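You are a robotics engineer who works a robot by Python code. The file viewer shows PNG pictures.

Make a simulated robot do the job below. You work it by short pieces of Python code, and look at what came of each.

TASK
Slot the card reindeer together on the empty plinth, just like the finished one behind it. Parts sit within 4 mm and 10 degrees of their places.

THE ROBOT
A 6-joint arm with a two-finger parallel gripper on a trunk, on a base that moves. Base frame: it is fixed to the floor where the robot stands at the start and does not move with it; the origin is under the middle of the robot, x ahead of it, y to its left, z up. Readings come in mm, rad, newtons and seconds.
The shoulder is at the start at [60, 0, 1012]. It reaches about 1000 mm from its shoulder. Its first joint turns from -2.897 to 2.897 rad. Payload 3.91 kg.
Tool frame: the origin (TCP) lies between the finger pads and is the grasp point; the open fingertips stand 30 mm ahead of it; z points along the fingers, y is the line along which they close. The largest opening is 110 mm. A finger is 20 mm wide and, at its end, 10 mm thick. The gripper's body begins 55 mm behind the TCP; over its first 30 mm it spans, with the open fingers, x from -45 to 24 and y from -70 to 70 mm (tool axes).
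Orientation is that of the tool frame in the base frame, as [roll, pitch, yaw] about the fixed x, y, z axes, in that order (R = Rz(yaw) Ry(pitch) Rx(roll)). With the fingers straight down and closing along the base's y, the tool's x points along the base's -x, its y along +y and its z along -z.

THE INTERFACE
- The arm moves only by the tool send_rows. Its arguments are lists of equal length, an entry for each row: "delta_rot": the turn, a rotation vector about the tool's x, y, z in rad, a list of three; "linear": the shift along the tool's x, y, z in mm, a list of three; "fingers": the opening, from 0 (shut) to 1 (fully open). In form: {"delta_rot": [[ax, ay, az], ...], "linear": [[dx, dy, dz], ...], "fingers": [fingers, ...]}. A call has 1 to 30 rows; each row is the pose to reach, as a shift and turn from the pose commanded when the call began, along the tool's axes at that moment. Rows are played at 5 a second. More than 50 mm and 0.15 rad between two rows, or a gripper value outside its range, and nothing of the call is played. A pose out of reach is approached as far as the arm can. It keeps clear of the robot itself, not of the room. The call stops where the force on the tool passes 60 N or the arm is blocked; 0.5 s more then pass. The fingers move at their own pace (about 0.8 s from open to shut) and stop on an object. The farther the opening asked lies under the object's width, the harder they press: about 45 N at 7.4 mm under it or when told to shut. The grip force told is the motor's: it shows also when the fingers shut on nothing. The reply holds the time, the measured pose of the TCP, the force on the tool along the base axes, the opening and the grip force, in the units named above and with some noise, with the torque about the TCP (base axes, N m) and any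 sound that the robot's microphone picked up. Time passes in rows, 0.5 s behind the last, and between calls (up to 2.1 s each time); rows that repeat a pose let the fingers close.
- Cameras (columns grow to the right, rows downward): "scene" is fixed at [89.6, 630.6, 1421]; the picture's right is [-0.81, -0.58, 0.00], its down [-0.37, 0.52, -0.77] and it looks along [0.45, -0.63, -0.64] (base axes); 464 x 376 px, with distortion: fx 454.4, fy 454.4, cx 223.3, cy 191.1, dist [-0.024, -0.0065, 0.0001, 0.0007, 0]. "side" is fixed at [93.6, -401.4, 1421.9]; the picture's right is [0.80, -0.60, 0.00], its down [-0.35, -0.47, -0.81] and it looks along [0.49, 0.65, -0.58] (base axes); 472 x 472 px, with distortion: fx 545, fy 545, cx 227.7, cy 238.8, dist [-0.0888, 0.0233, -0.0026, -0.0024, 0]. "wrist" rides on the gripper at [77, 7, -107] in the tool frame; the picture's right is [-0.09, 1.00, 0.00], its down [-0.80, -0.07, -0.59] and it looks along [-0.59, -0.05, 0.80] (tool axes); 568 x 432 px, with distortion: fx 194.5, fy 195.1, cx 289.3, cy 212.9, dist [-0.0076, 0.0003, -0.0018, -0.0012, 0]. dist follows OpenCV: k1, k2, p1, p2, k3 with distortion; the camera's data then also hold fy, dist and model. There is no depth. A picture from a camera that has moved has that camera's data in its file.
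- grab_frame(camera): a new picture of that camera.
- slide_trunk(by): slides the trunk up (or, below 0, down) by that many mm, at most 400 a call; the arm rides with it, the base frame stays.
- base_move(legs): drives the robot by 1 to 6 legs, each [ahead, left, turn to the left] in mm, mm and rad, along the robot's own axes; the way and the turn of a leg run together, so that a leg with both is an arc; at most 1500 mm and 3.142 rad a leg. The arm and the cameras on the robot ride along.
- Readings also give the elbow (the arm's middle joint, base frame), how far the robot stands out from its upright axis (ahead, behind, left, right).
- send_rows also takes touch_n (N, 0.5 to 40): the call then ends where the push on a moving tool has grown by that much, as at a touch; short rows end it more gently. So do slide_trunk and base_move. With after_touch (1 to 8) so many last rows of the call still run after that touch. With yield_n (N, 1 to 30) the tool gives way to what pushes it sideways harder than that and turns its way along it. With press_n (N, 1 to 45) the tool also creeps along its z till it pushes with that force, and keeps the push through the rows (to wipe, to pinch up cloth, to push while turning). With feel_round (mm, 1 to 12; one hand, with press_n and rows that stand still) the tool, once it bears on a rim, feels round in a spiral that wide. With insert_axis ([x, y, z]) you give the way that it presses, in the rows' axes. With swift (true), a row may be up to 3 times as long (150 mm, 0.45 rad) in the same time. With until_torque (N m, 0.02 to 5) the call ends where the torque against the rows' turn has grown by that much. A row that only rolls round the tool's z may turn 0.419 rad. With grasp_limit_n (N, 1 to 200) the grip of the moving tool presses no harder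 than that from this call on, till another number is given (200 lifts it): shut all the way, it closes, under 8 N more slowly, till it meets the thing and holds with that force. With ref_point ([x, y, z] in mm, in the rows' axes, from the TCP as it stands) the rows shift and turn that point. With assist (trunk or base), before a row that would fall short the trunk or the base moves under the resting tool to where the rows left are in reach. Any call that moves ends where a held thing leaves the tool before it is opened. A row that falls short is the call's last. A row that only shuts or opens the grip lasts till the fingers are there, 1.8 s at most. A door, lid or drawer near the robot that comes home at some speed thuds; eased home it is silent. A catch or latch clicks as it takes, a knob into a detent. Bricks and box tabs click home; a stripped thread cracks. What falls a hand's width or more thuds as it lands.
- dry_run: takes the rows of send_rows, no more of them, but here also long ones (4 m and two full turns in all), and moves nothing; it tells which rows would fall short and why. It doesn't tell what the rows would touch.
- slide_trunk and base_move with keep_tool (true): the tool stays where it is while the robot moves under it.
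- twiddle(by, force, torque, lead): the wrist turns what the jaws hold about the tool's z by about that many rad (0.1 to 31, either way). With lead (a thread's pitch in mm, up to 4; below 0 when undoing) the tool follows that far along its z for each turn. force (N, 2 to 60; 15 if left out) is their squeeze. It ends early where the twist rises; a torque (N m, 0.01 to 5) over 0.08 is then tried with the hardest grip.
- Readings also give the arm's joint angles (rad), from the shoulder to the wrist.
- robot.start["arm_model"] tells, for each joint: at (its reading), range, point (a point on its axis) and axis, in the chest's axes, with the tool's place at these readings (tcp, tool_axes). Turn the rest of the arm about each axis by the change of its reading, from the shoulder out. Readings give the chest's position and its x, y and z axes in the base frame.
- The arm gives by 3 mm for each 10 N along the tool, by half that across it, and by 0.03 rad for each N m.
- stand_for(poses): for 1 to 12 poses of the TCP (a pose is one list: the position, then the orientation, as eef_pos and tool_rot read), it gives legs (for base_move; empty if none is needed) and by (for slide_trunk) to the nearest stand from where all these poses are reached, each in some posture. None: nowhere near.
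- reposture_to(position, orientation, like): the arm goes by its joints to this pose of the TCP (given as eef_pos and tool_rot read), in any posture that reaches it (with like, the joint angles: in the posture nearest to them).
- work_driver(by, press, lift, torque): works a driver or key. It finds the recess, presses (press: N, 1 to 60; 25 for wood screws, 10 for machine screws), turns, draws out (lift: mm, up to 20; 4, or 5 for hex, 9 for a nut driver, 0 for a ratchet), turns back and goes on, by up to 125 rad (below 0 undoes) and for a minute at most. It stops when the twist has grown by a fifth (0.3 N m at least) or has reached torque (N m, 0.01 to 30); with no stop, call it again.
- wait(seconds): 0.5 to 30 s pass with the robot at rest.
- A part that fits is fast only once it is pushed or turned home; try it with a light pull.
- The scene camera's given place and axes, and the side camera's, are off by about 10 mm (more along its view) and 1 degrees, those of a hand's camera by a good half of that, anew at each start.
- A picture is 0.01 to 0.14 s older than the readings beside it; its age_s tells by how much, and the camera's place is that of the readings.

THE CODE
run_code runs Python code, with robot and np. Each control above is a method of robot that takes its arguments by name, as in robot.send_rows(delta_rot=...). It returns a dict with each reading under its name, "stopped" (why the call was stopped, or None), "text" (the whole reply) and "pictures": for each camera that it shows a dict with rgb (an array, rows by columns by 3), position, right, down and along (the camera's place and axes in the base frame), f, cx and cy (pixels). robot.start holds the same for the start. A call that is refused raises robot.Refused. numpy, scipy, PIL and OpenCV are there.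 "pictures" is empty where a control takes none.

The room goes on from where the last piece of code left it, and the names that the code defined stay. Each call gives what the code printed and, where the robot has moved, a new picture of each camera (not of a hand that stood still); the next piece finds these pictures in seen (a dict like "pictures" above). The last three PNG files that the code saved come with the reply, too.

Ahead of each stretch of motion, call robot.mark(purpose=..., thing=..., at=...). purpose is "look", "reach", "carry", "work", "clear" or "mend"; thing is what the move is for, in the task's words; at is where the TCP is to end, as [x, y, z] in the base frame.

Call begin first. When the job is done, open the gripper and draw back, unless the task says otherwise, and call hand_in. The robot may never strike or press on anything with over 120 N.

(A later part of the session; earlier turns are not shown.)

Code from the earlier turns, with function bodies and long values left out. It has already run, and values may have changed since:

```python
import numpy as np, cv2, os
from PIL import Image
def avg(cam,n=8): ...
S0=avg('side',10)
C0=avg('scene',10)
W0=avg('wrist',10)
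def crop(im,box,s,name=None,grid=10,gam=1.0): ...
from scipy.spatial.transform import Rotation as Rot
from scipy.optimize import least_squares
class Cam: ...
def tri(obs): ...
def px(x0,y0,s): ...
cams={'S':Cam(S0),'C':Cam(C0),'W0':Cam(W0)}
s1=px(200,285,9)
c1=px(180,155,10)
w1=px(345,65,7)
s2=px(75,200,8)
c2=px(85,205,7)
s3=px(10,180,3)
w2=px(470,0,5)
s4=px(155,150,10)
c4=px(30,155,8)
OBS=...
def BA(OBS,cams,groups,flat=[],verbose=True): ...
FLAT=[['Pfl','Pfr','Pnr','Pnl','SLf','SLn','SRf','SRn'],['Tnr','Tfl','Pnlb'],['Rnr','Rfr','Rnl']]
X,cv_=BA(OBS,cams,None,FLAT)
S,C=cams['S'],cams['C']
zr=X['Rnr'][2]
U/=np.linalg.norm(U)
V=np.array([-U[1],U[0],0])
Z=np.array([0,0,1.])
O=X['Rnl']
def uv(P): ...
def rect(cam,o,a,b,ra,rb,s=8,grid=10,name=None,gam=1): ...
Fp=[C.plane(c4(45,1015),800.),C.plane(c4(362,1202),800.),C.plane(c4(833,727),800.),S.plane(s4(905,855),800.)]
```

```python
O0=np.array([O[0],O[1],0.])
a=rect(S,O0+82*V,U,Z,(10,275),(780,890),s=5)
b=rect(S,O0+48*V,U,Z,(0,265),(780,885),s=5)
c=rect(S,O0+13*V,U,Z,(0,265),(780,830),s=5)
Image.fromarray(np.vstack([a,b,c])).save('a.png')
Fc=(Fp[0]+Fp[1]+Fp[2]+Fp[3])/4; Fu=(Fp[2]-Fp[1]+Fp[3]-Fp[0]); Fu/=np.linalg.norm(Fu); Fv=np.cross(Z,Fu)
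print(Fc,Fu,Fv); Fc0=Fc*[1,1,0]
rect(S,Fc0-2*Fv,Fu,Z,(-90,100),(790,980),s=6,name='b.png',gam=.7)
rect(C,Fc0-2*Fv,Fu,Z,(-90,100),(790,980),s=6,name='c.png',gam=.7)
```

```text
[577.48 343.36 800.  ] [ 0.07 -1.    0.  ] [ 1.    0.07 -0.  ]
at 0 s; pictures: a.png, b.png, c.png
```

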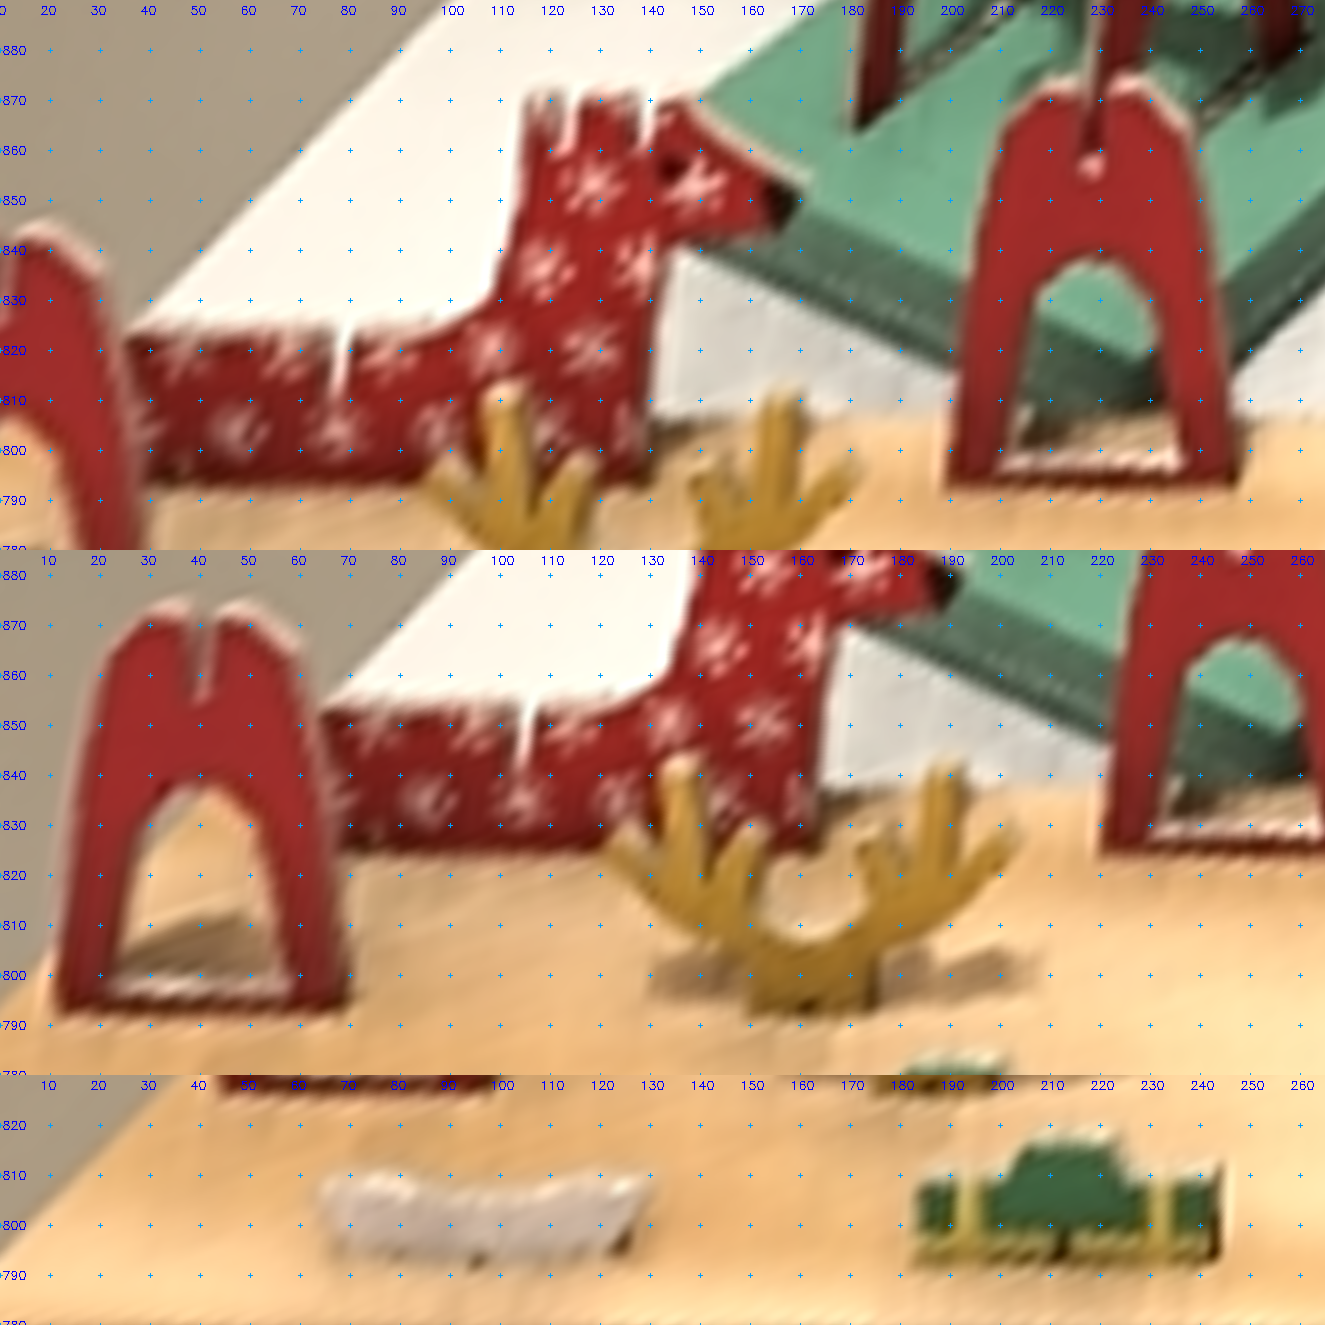

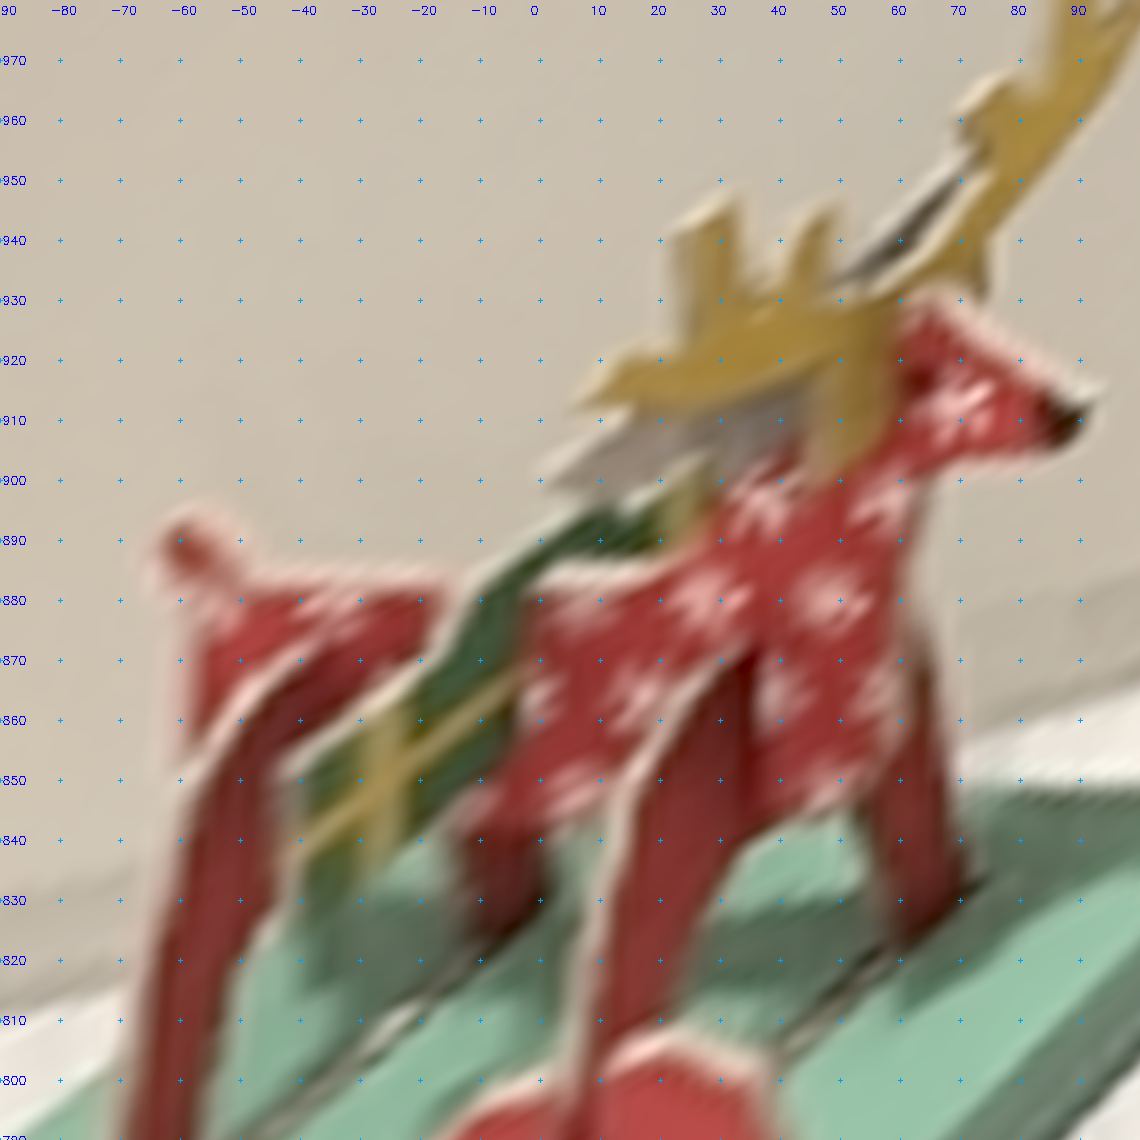

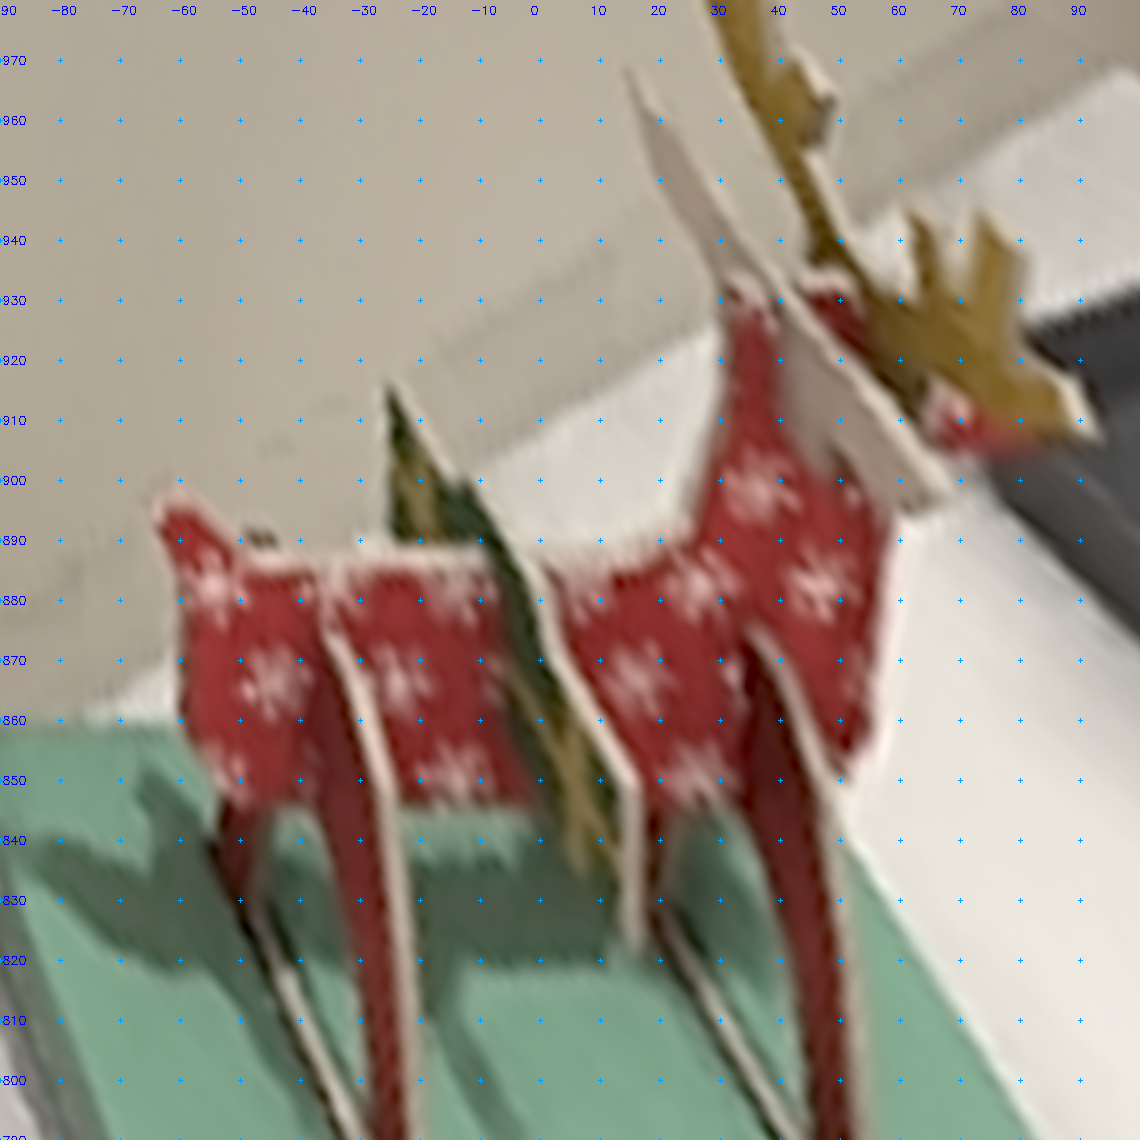

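```python
ims=[]
for fu,zz in [(-4-2,(850,905)),(41-2,(900,950)),(57-2,(900,975))]:
    a=rect(C,Fc0+fu*Fu,Fv,Z,(-50,50),zz,s=6,gam=.7)
    b=rect(S,Fc0+(fu+4)*Fu,Fv,Z,(-50,50),zz,s=6,gam=.7)
    ims.append(np.hstack([a,b]))
Image.fromarray(np.vstack(ims)).save('a.png')
crop(S0['rgb'],(330,170,472,400),5,'b.png',gam=.55,grid=20)
crop(C0['rgb'],(270,0,360,80),9,'c.png',gam=.55)
```

```text
at 0 s; pictures: a.png, b.png, c.png
```

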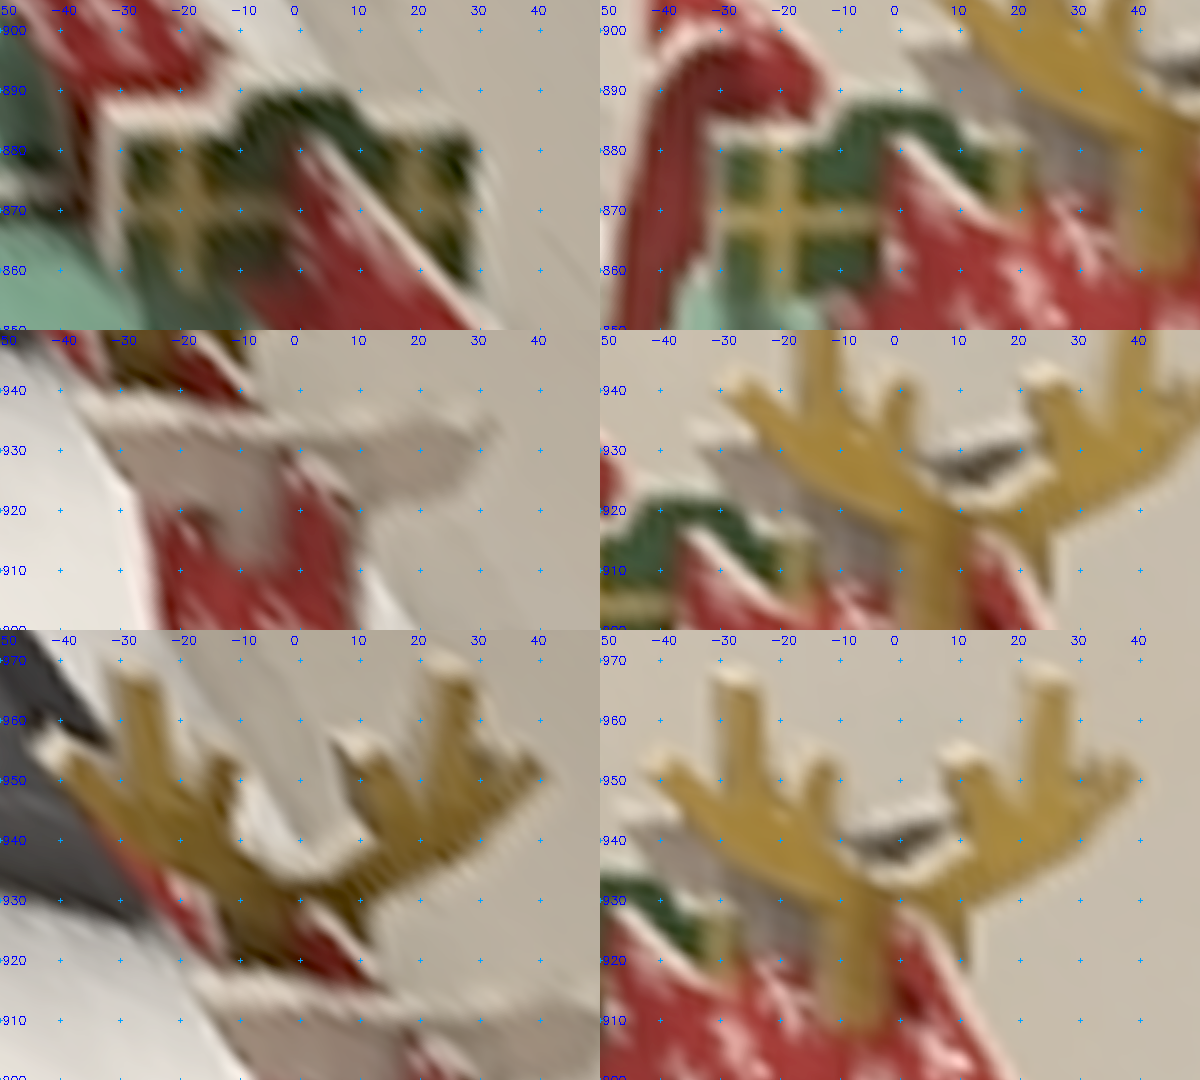

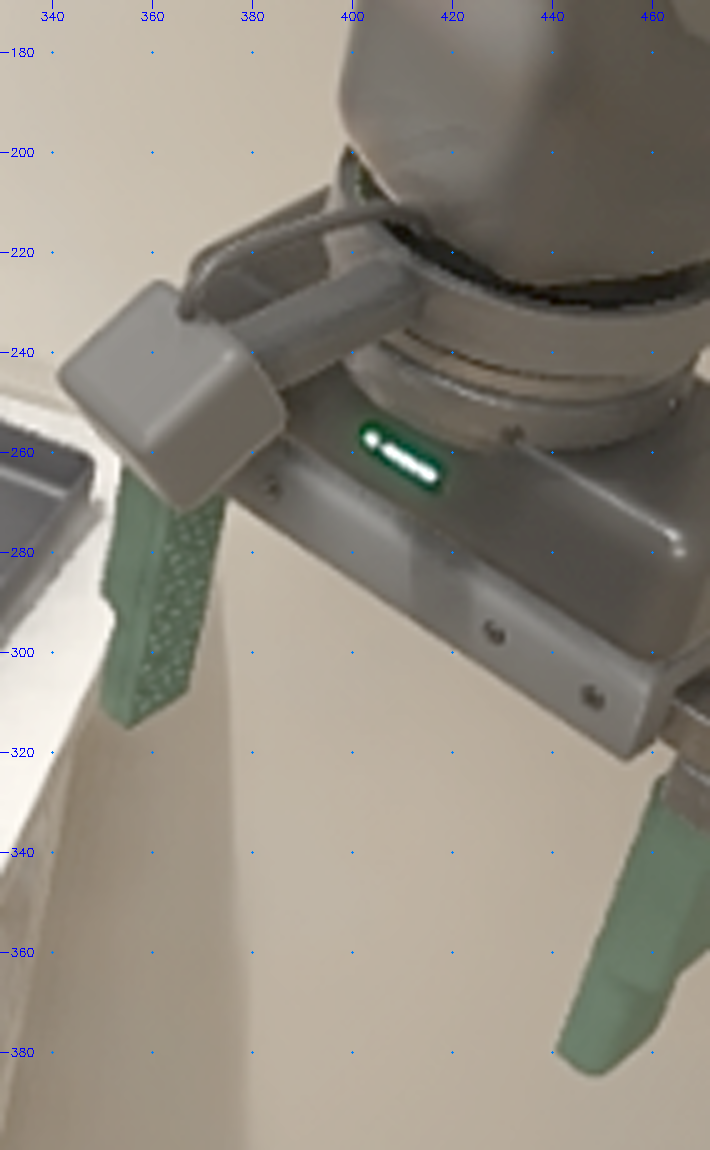

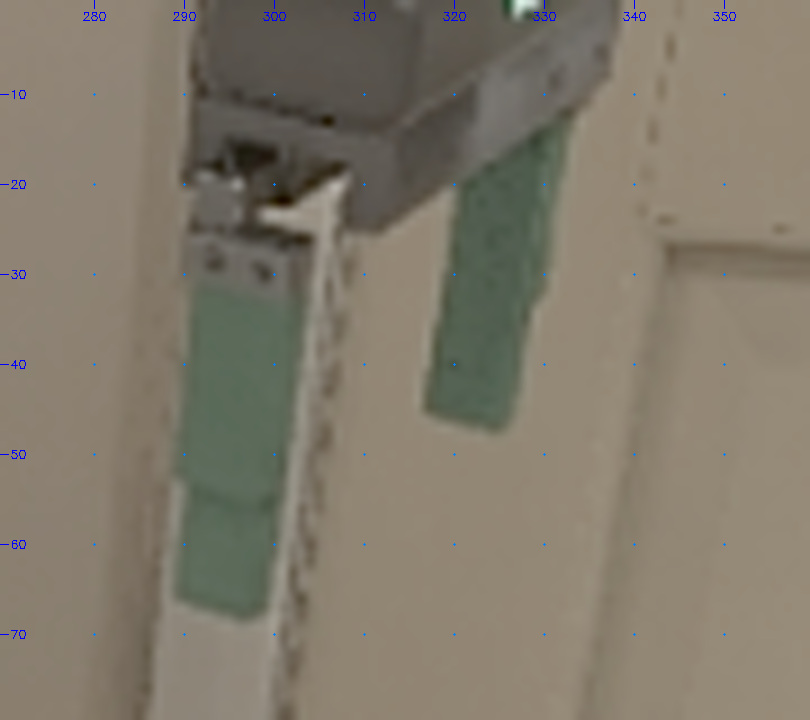

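```python
def pose(r): return np.array(r['eef_pos'],float),Rot.from_euler('xyz',r['tool_rot']).as_matrix()
p0,R0=pose(robot.start)
Wc=cams['W0']
print('cam in tool',R0.T@(Wc.pos0-p0)); print(np.round(R0.T@Wc.R0,4).tolist())
def draw(cam,box,s,segs,name=None,gam=1,grid=10,col=(255,0,255),pts=[]):
    c=crop(cam.rgb,box,s,None,grid=grid,gam=gam)
    for poly in segs:
        q=(cam.proj(np.array(poly,float))-box[:2]+.5)*s
        cv2.polylines(c,[np.round(q*16).astype(np.int32)],False,col,1,cv2.LINE_AA,4)
    for p in pts:
        q=(cam.proj(np.array(p,float))-box[:2]+.5)*s; cv2.circle(c,tuple(np.round(q*16).astype(int)),40,col,1,cv2.LINE_AA,4)
    if name: Image.fromarray(c).save(name)
    return c
def fingers(p,R,w):
    o=[]
    for sg in (-1,1):
        y=sg*w/2; y2=sg*(w/2+10)
        o.append([p+R@np.array(q) for q in [(10,y,-30),(10,y,30),(-10,y,30),(-10,y,-30)]])
        o.append([p+R@np.array(q) for q in [(10,y,30),(10,y2,30),(-10,y2,30),(-10,y,30)]])
    return o
fg=fingers(p0,R0,110)
a=draw(S,(335,265,385,325),10,fg,gam=.6); b=draw(S,(422,330,472,390),10,fg,gam=.6)
Image.fromarray(np.hstack([a,b])).save('a.png')
draw(C,(280,20,345,80),10,fg,'b.png',gam=.6)
a=draw(Wc,(160,150,230,230),9,fg,gam=.6); b=draw(Wc,(345,150,415,230),9,fg,gam=.6)
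Image.fromarray(np.hstack([a,b])).save('c.png')
```

```text
cam in tool [  77.21    6.   -108.83]
[[-0.0888, -0.8012, -0.5918], [0.9961, -0.0716, -0.0524], [-0.0004, -0.5941, 0.8044]]
at 0 s; pictures: a.png, b.png, c.png
```

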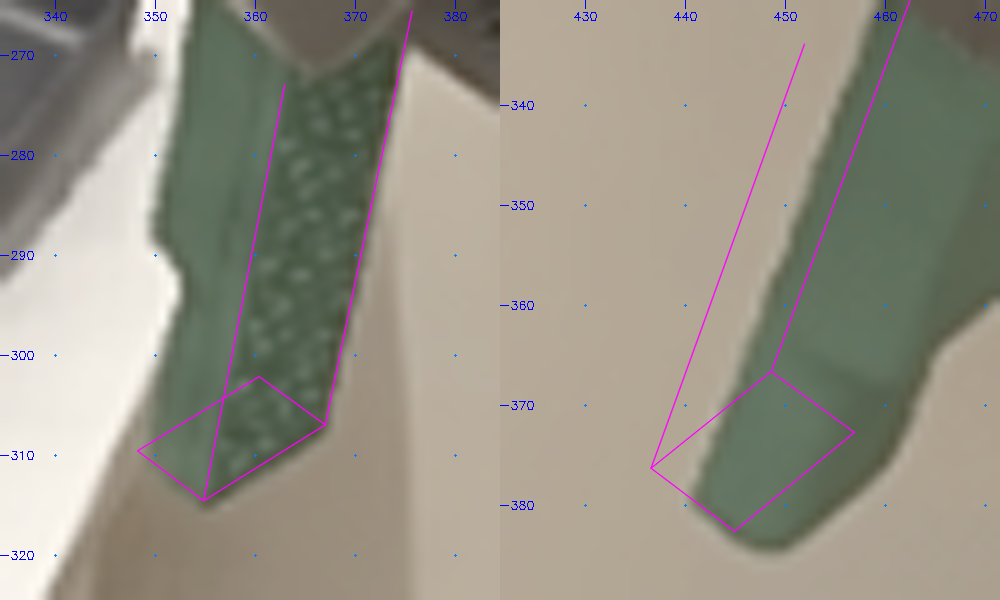

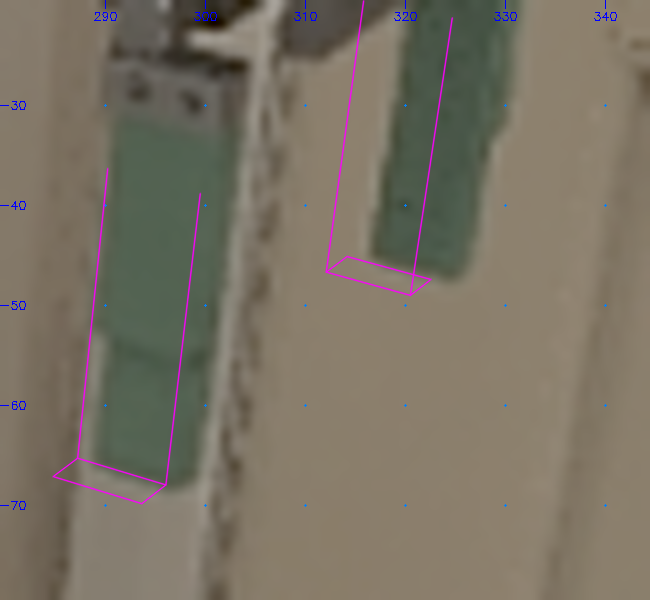

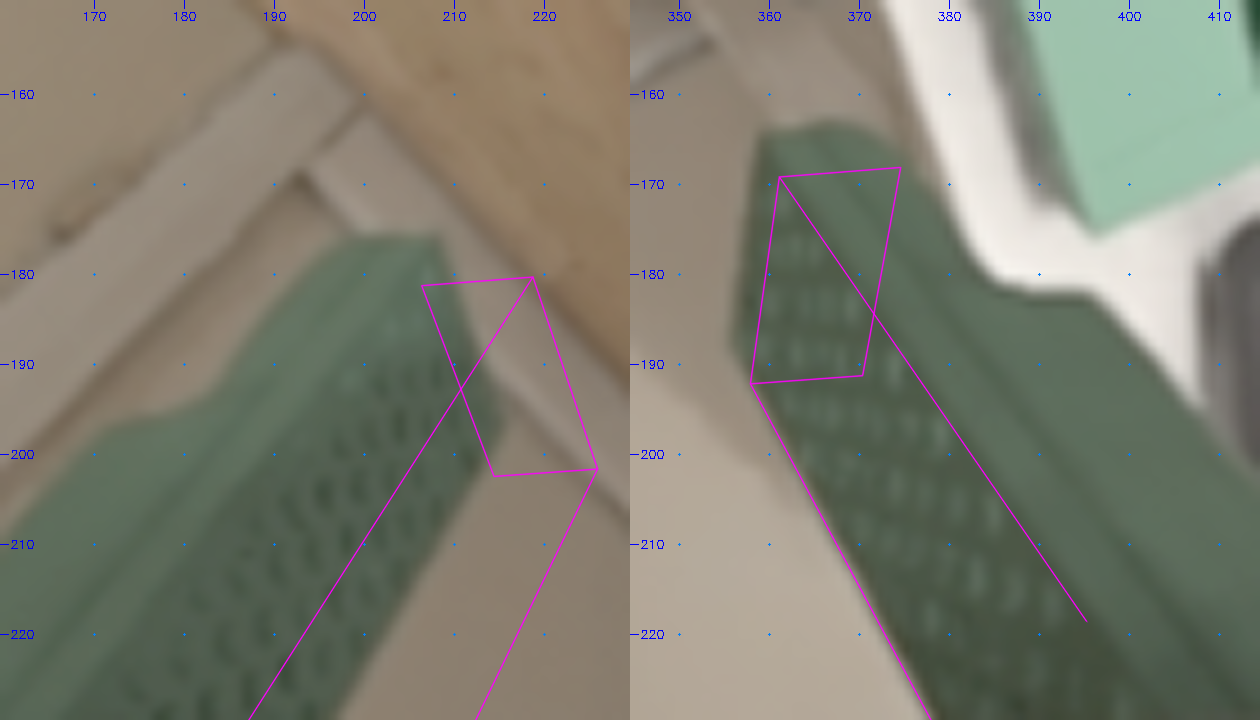

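```python
for i in range(5):
    r=robot.grab_frame(camera='wrist'); p=r['pictures']['wrist']; print(p['position'],np.round(p['along'],4).tolist(),np.round(p['right'],4).tolist(),p['age_s'])
print(r.keys())
print(robot.start['text'])
print(robot.start['tool_rot'],robot.start['eef_pos'])
print([m for m in dir(robot) if not m.startswith('_')])
```

```text
[ 384.9 -192.6 1147.7] [0.591, -0.0524, -0.8049] [0.0882, 0.9961, -0.0001] 0.038
[ 384.9 -192.6 1147.7] [0.591, -0.0524, -0.8049] [0.0882, 0.9961, -0.0001] 0.038
[ 384.9 -192.6 1147.7] [0.591, -0.0524, -0.8049] [0.0882, 0.9961, -0.0001] 0.038
[ 384.9 -192.6 1147.7] [0.591, -0.0524, -0.8049] [0.0882, 0.9961, -0.0001] 0.038
[ 384.9 -192.6 1147.7] [0.591, -0.0524, -0.8049] [0.0882, 0.9961, -0.0001] 0.038
dict_keys(['stopped', 'text', 'taken', 'pictures'])
time: 0.0
eef_pos: [462.0, -198.6, 1038.8]
tool_rot: [3.142, -0.001, -3.141]
contact_force: [0.7, -1.1, 0.1]
ft_torque: [0.0, 0.03, 0.01]
width: 110.1
grasp_force: 0.0
joint angles: [0.314, 0.415, 0.0, 1.538, 0.0, 1.189, -0.314]
elbow: [181.1, -37.5, 1426.1]
trunk travel left (down, up): [-427.0, 113.0]
robot x, y, heading: [-1.0, 2.0, 0.002]
stands out: [532.0, 280.0, 280.0, 280.0]
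chest position: [0.7, 0.6, 1013.0]
chest axes: [[1.0, 0.0, -0.0008], [0.0, 1.0, 0.0005], [0.0008, -0.0005, 1.0]]
[3.142, -0.001, -3.141] [462.0, -198.6, 1038.8]
['Refused', 'start']
at 0 s; pictures: none, as the robot has not moved
```

```python
from scipy.spatial.transform import Slerp
def W(u,v,z): return O0+u*U+v*V+z*Z
def Rtool(xdir,tilt=0):
    x=np.array(xdir,float); x/=np.linalg.norm(x); z=-Z; y=np.cross(z,x)
    return np.array([x,y,z]).T@Rot.from_rotvec([0,np.radians(tilt),0]).as_matrix()
class St: pass
st=St(); st.p=np.array([461.7,-198.2,1040.0]); st.R=Rtool([-1,0,0]); st.f=1.0; st.log=[]; st.last=robot.start
def mkrows(poses,fing):
    return dict(delta_rot=[Rot.from_matrix(st.R.T@R).as_rotvec().tolist() for p,R in poses],linear=[(st.R.T@(p-st.p)).tolist() for p,R in poses],fingers=[float(f) for f in fing])
def path(pts,R1=None,vmax=45,wmax=.14,blend=25,rspan=(0,1),acc=14,nmin=2):
    """rounded polyline from the commanded pose through pts; turn spread over rspan of its length"""
    R1=st.R if R1 is None else R1
    Pn=[st.p]+[np.array(q,float) for q in pts]; D=[Pn[0]]
    for i in range(1,len(Pn)-1):
        a,b,c=Pn[i-1],Pn[i],Pn[i+1]; bl=blend[i-1] if hasattr(blend,'__len__') else blend
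        la=min(bl,np.linalg.norm(b-a)*(.5 if i>1 else .95)); lc=min(bl,np.linalg.norm(c-b)*(.5 if i<len(Pn)-2 else .95))
        A=b+(a-b)/np.linalg.norm(a-b)*la; B=b+(c-b)/np.linalg.norm(c-b)*lc
        D+=[(1-t)**2*A+2*t*(1-t)*b+t*t*B for t in np.linspace(0,1,15)]
    D.append(Pn[-1]); D=np.array(D); L=np.r_[0,np.cumsum(np.linalg.norm(np.diff(D,axis=0),axis=1)+1e-9)]
    s=np.linspace(0,1,400); Pp=np.stack([np.interp(s*L[-1],L,D[:,k]) for k in range(3)],1)
    rv=Rot.from_matrix(st.R.T@R1).as_rotvec(); ang=np.linalg.norm(rv)
    q=np.clip((s-rspan[0])/(rspan[1]-rspan[0]),0,1); q=.5*q+.5*q*q*(3-2*q)
    cost=np.r_[0,np.cumsum(np.maximum(np.diff(s)*L[-1]/vmax,np.diff(q)*ang/wmax))]
    T=cost[-1]; ramp=min(vmax/acc,3.); n=max(nmin,int(np.ceil(T+min(ramp,np.sqrt(T*ramp)))))
    t=(np.arange(n)+.5); rr=min(ramp,n/2); w=np.minimum(1,np.minimum(t,n-t)/rr); c=np.cumsum(w)/w.sum()*T
    si=np.interp(c,cost,s)
    return [(np.array([np.interp(x,s,Pp[:,k]) for k in range(3)]),st.R@Rot.from_rotvec(rv*np.interp(x,s,q)).as_matrix()) for x in si]
def send(poses,f=None,fspan=(0,1),show=True,**kw):
    n=len(poses)
    if f is None: fing=[st.f]*n
    elif hasattr(f,'__len__'): fing=list(f)
    else: fing=st.f+(f-st.f)*np.clip(((np.arange(n)+1)/n-fspan[0])/(fspan[1]-fspan[0]),0,1)
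    r=robot.send_rows(**mkrows(poses,fing),**kw)
    p,R=pose(r); st.f=float(fing[-1]); st.last=r
    if r['stopped']: st.p,st.R=p,poses[-1][1]
    else: st.p,st.R=poses[-1]
    st.log.append((st.p.copy(),st.R.copy(),r))
    if show:
        print(n,'rows; stopped:',r['stopped'],'| cmd',st.p,'meas-cmd',p-st.p,'rot err deg',np.degrees(Rot.from_matrix(R@st.R.T).as_rotvec()),'F',r['contact_force'],'T',r['ft_torque'],'w',r['width'],'g',r['grasp_force'])
        ex=[l for l in r['text'].split('\n') if not any(l.startswith(k) for k in ['time','eef','tool_rot','contact_force','ft_t','width','grasp_f','elbow','robot x','stands','chest'])]
        print('   ',' | '.join(ex))
    return r
RB=Rtool(-U,35); print(RB[:,2]@U,RB[:,2]@Z)
tipB=W(224,84,853); gB=tipB-30*RB[:,2]; preB=gB-55*RB[:,2]
Pc=(X['SLf']+X['SLn']+X['SRf']+X['SRn'])/4; print(uv(Pc),gB,preB)
for xd in (-V,V):
    Rp=Rtool(xd,35); pp=(X['SRf']+X['SRn'])/2+[0,0,80]-15*Rp[:,2]
    print(robot.dry_run(**mkrows([(preB,RB),(gB,RB),(gB+[0,0,40],RB),(pp+[0,0,40],Rp),(pp,Rp)],[.3]*5))['text'])
```

```text
-0.5735764363510462 -0.8191520442889919
[402.24 -30.37 800.04] [527.37 242.11 877.57] [541.49 213.9  922.63]
every row is in reach
every row is in reach
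at 0 s; pictures: scene, wrist, side
```

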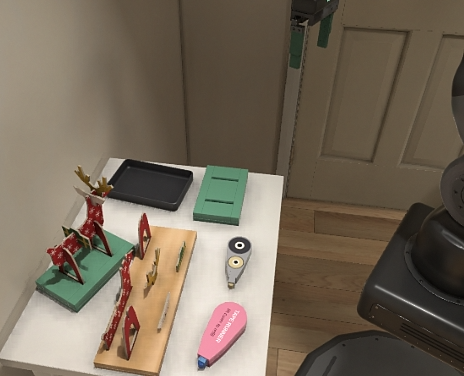

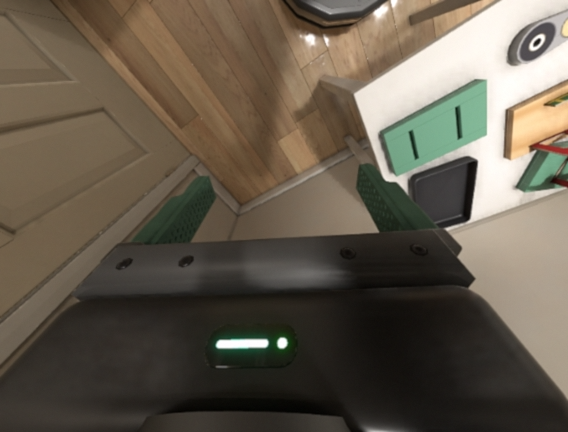

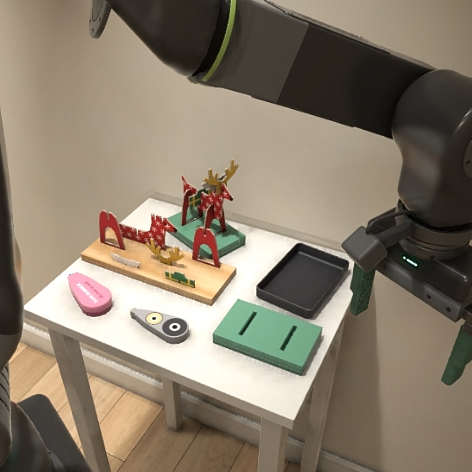

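```python
robot.mark(purpose='reach',thing='leg piece of the card reindeer',at=gB.tolist())
rv=Rot.from_matrix(st.R.T@RB).as_rotvec()
Rm=st.R@Rot.from_rotvec(.7*rv).as_matrix()
r=send(path([[515,60,968]],Rm),f=0.25)
W1=avg('wrist',6); S1=avg('side',4); C1=avg('scene',4)
p,R=pose(r); c=Cam(W1); print(R.T@(c.pos0-p), st.R.T@(c.pos0-st.p), np.round(st.R.T@c.R0,4).tolist())
print(r['pictures'].keys())
crop(W1['rgb'],(140,0,568,260),3,'a.png',grid=20)
```

```text
10 rows; stopped: None | cmd [515.  60. 968.] meas-cmd [ 0.1 -1.2 -0.6] rot err deg [0.05 0.03 0.03] F [-0.2, -0.3, -0.1] T [0.02, 0.06, 0.0] w 27.0 g 0.1
    joint angles: [-0.098, 0.642, 0.0, 1.407, 0.386, 1.346, 0.724] | joints allow a turn about the tool's z of: [2.269, -3.665] | trunk travel left (down, up): [-427.0, 113.0]
[  77.41    8.75 -107.74] [  76.25    7.89 -107.71] [[-0.0886, -0.8028, -0.5896], [0.9961, -0.0715, -0.0524], [-0.0001, -0.592, 0.806]]
dict_keys([])
at 3 s; pictures: scene, wrist, side, a.png
```

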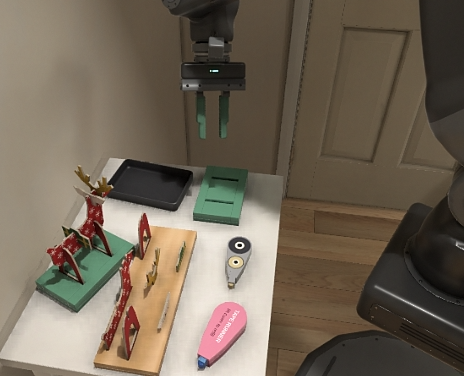

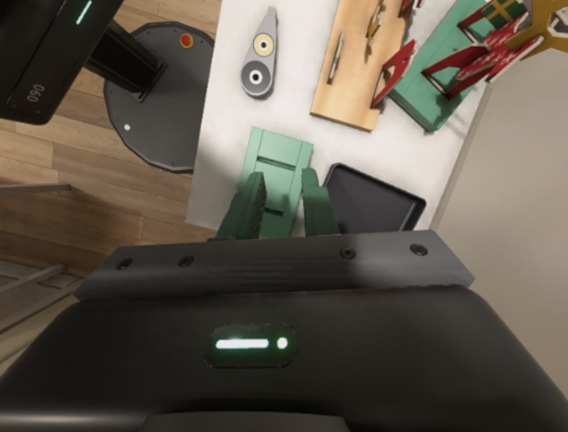

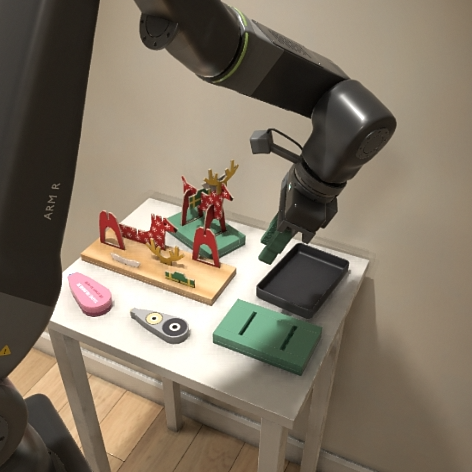

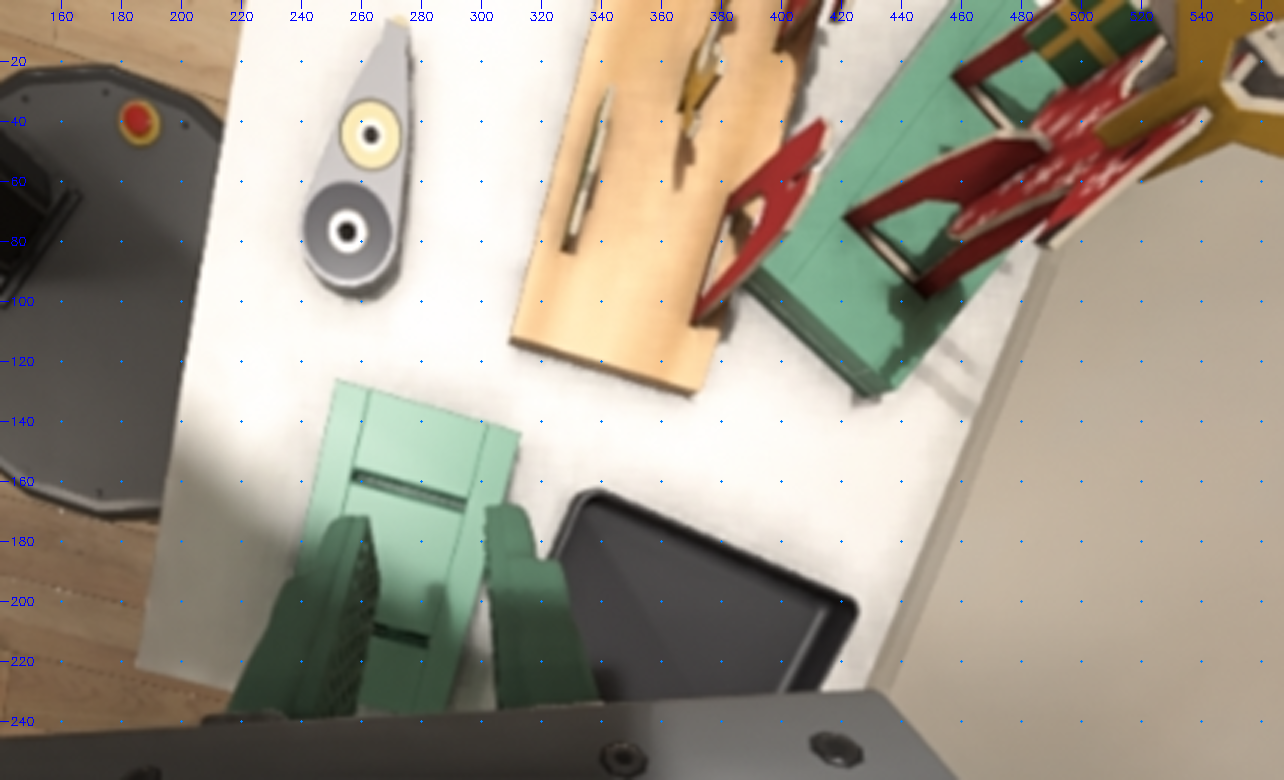

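```python
cams['W1']=Cam(W1,cv_[12:18])
draw(cams['W1'],(230,110,330,225),10,[],'a.png',pts=[X[k] for k in X if k[0] in 'PS'])
draw(cams['W1'],(235,20,445,140),6,[],'b.png',pts=[X[k] for k in ['Rnr','Rfr','hub','hub2']]+Fp)
fg=fingers(st.p,st.R,29.4)
a=draw(S:=Cam(S1,cv_[:6]),(245,215,300,275),10,fg,gam=.6); b=draw(C:=Cam(C1,cv_[6:12]),(185,90,240,150),10,fg,gam=.6)
Image.fromarray(np.hstack([a,b])).save('c.png')
```

```text
at 3 s; pictures: a.png, b.png, c.png
```

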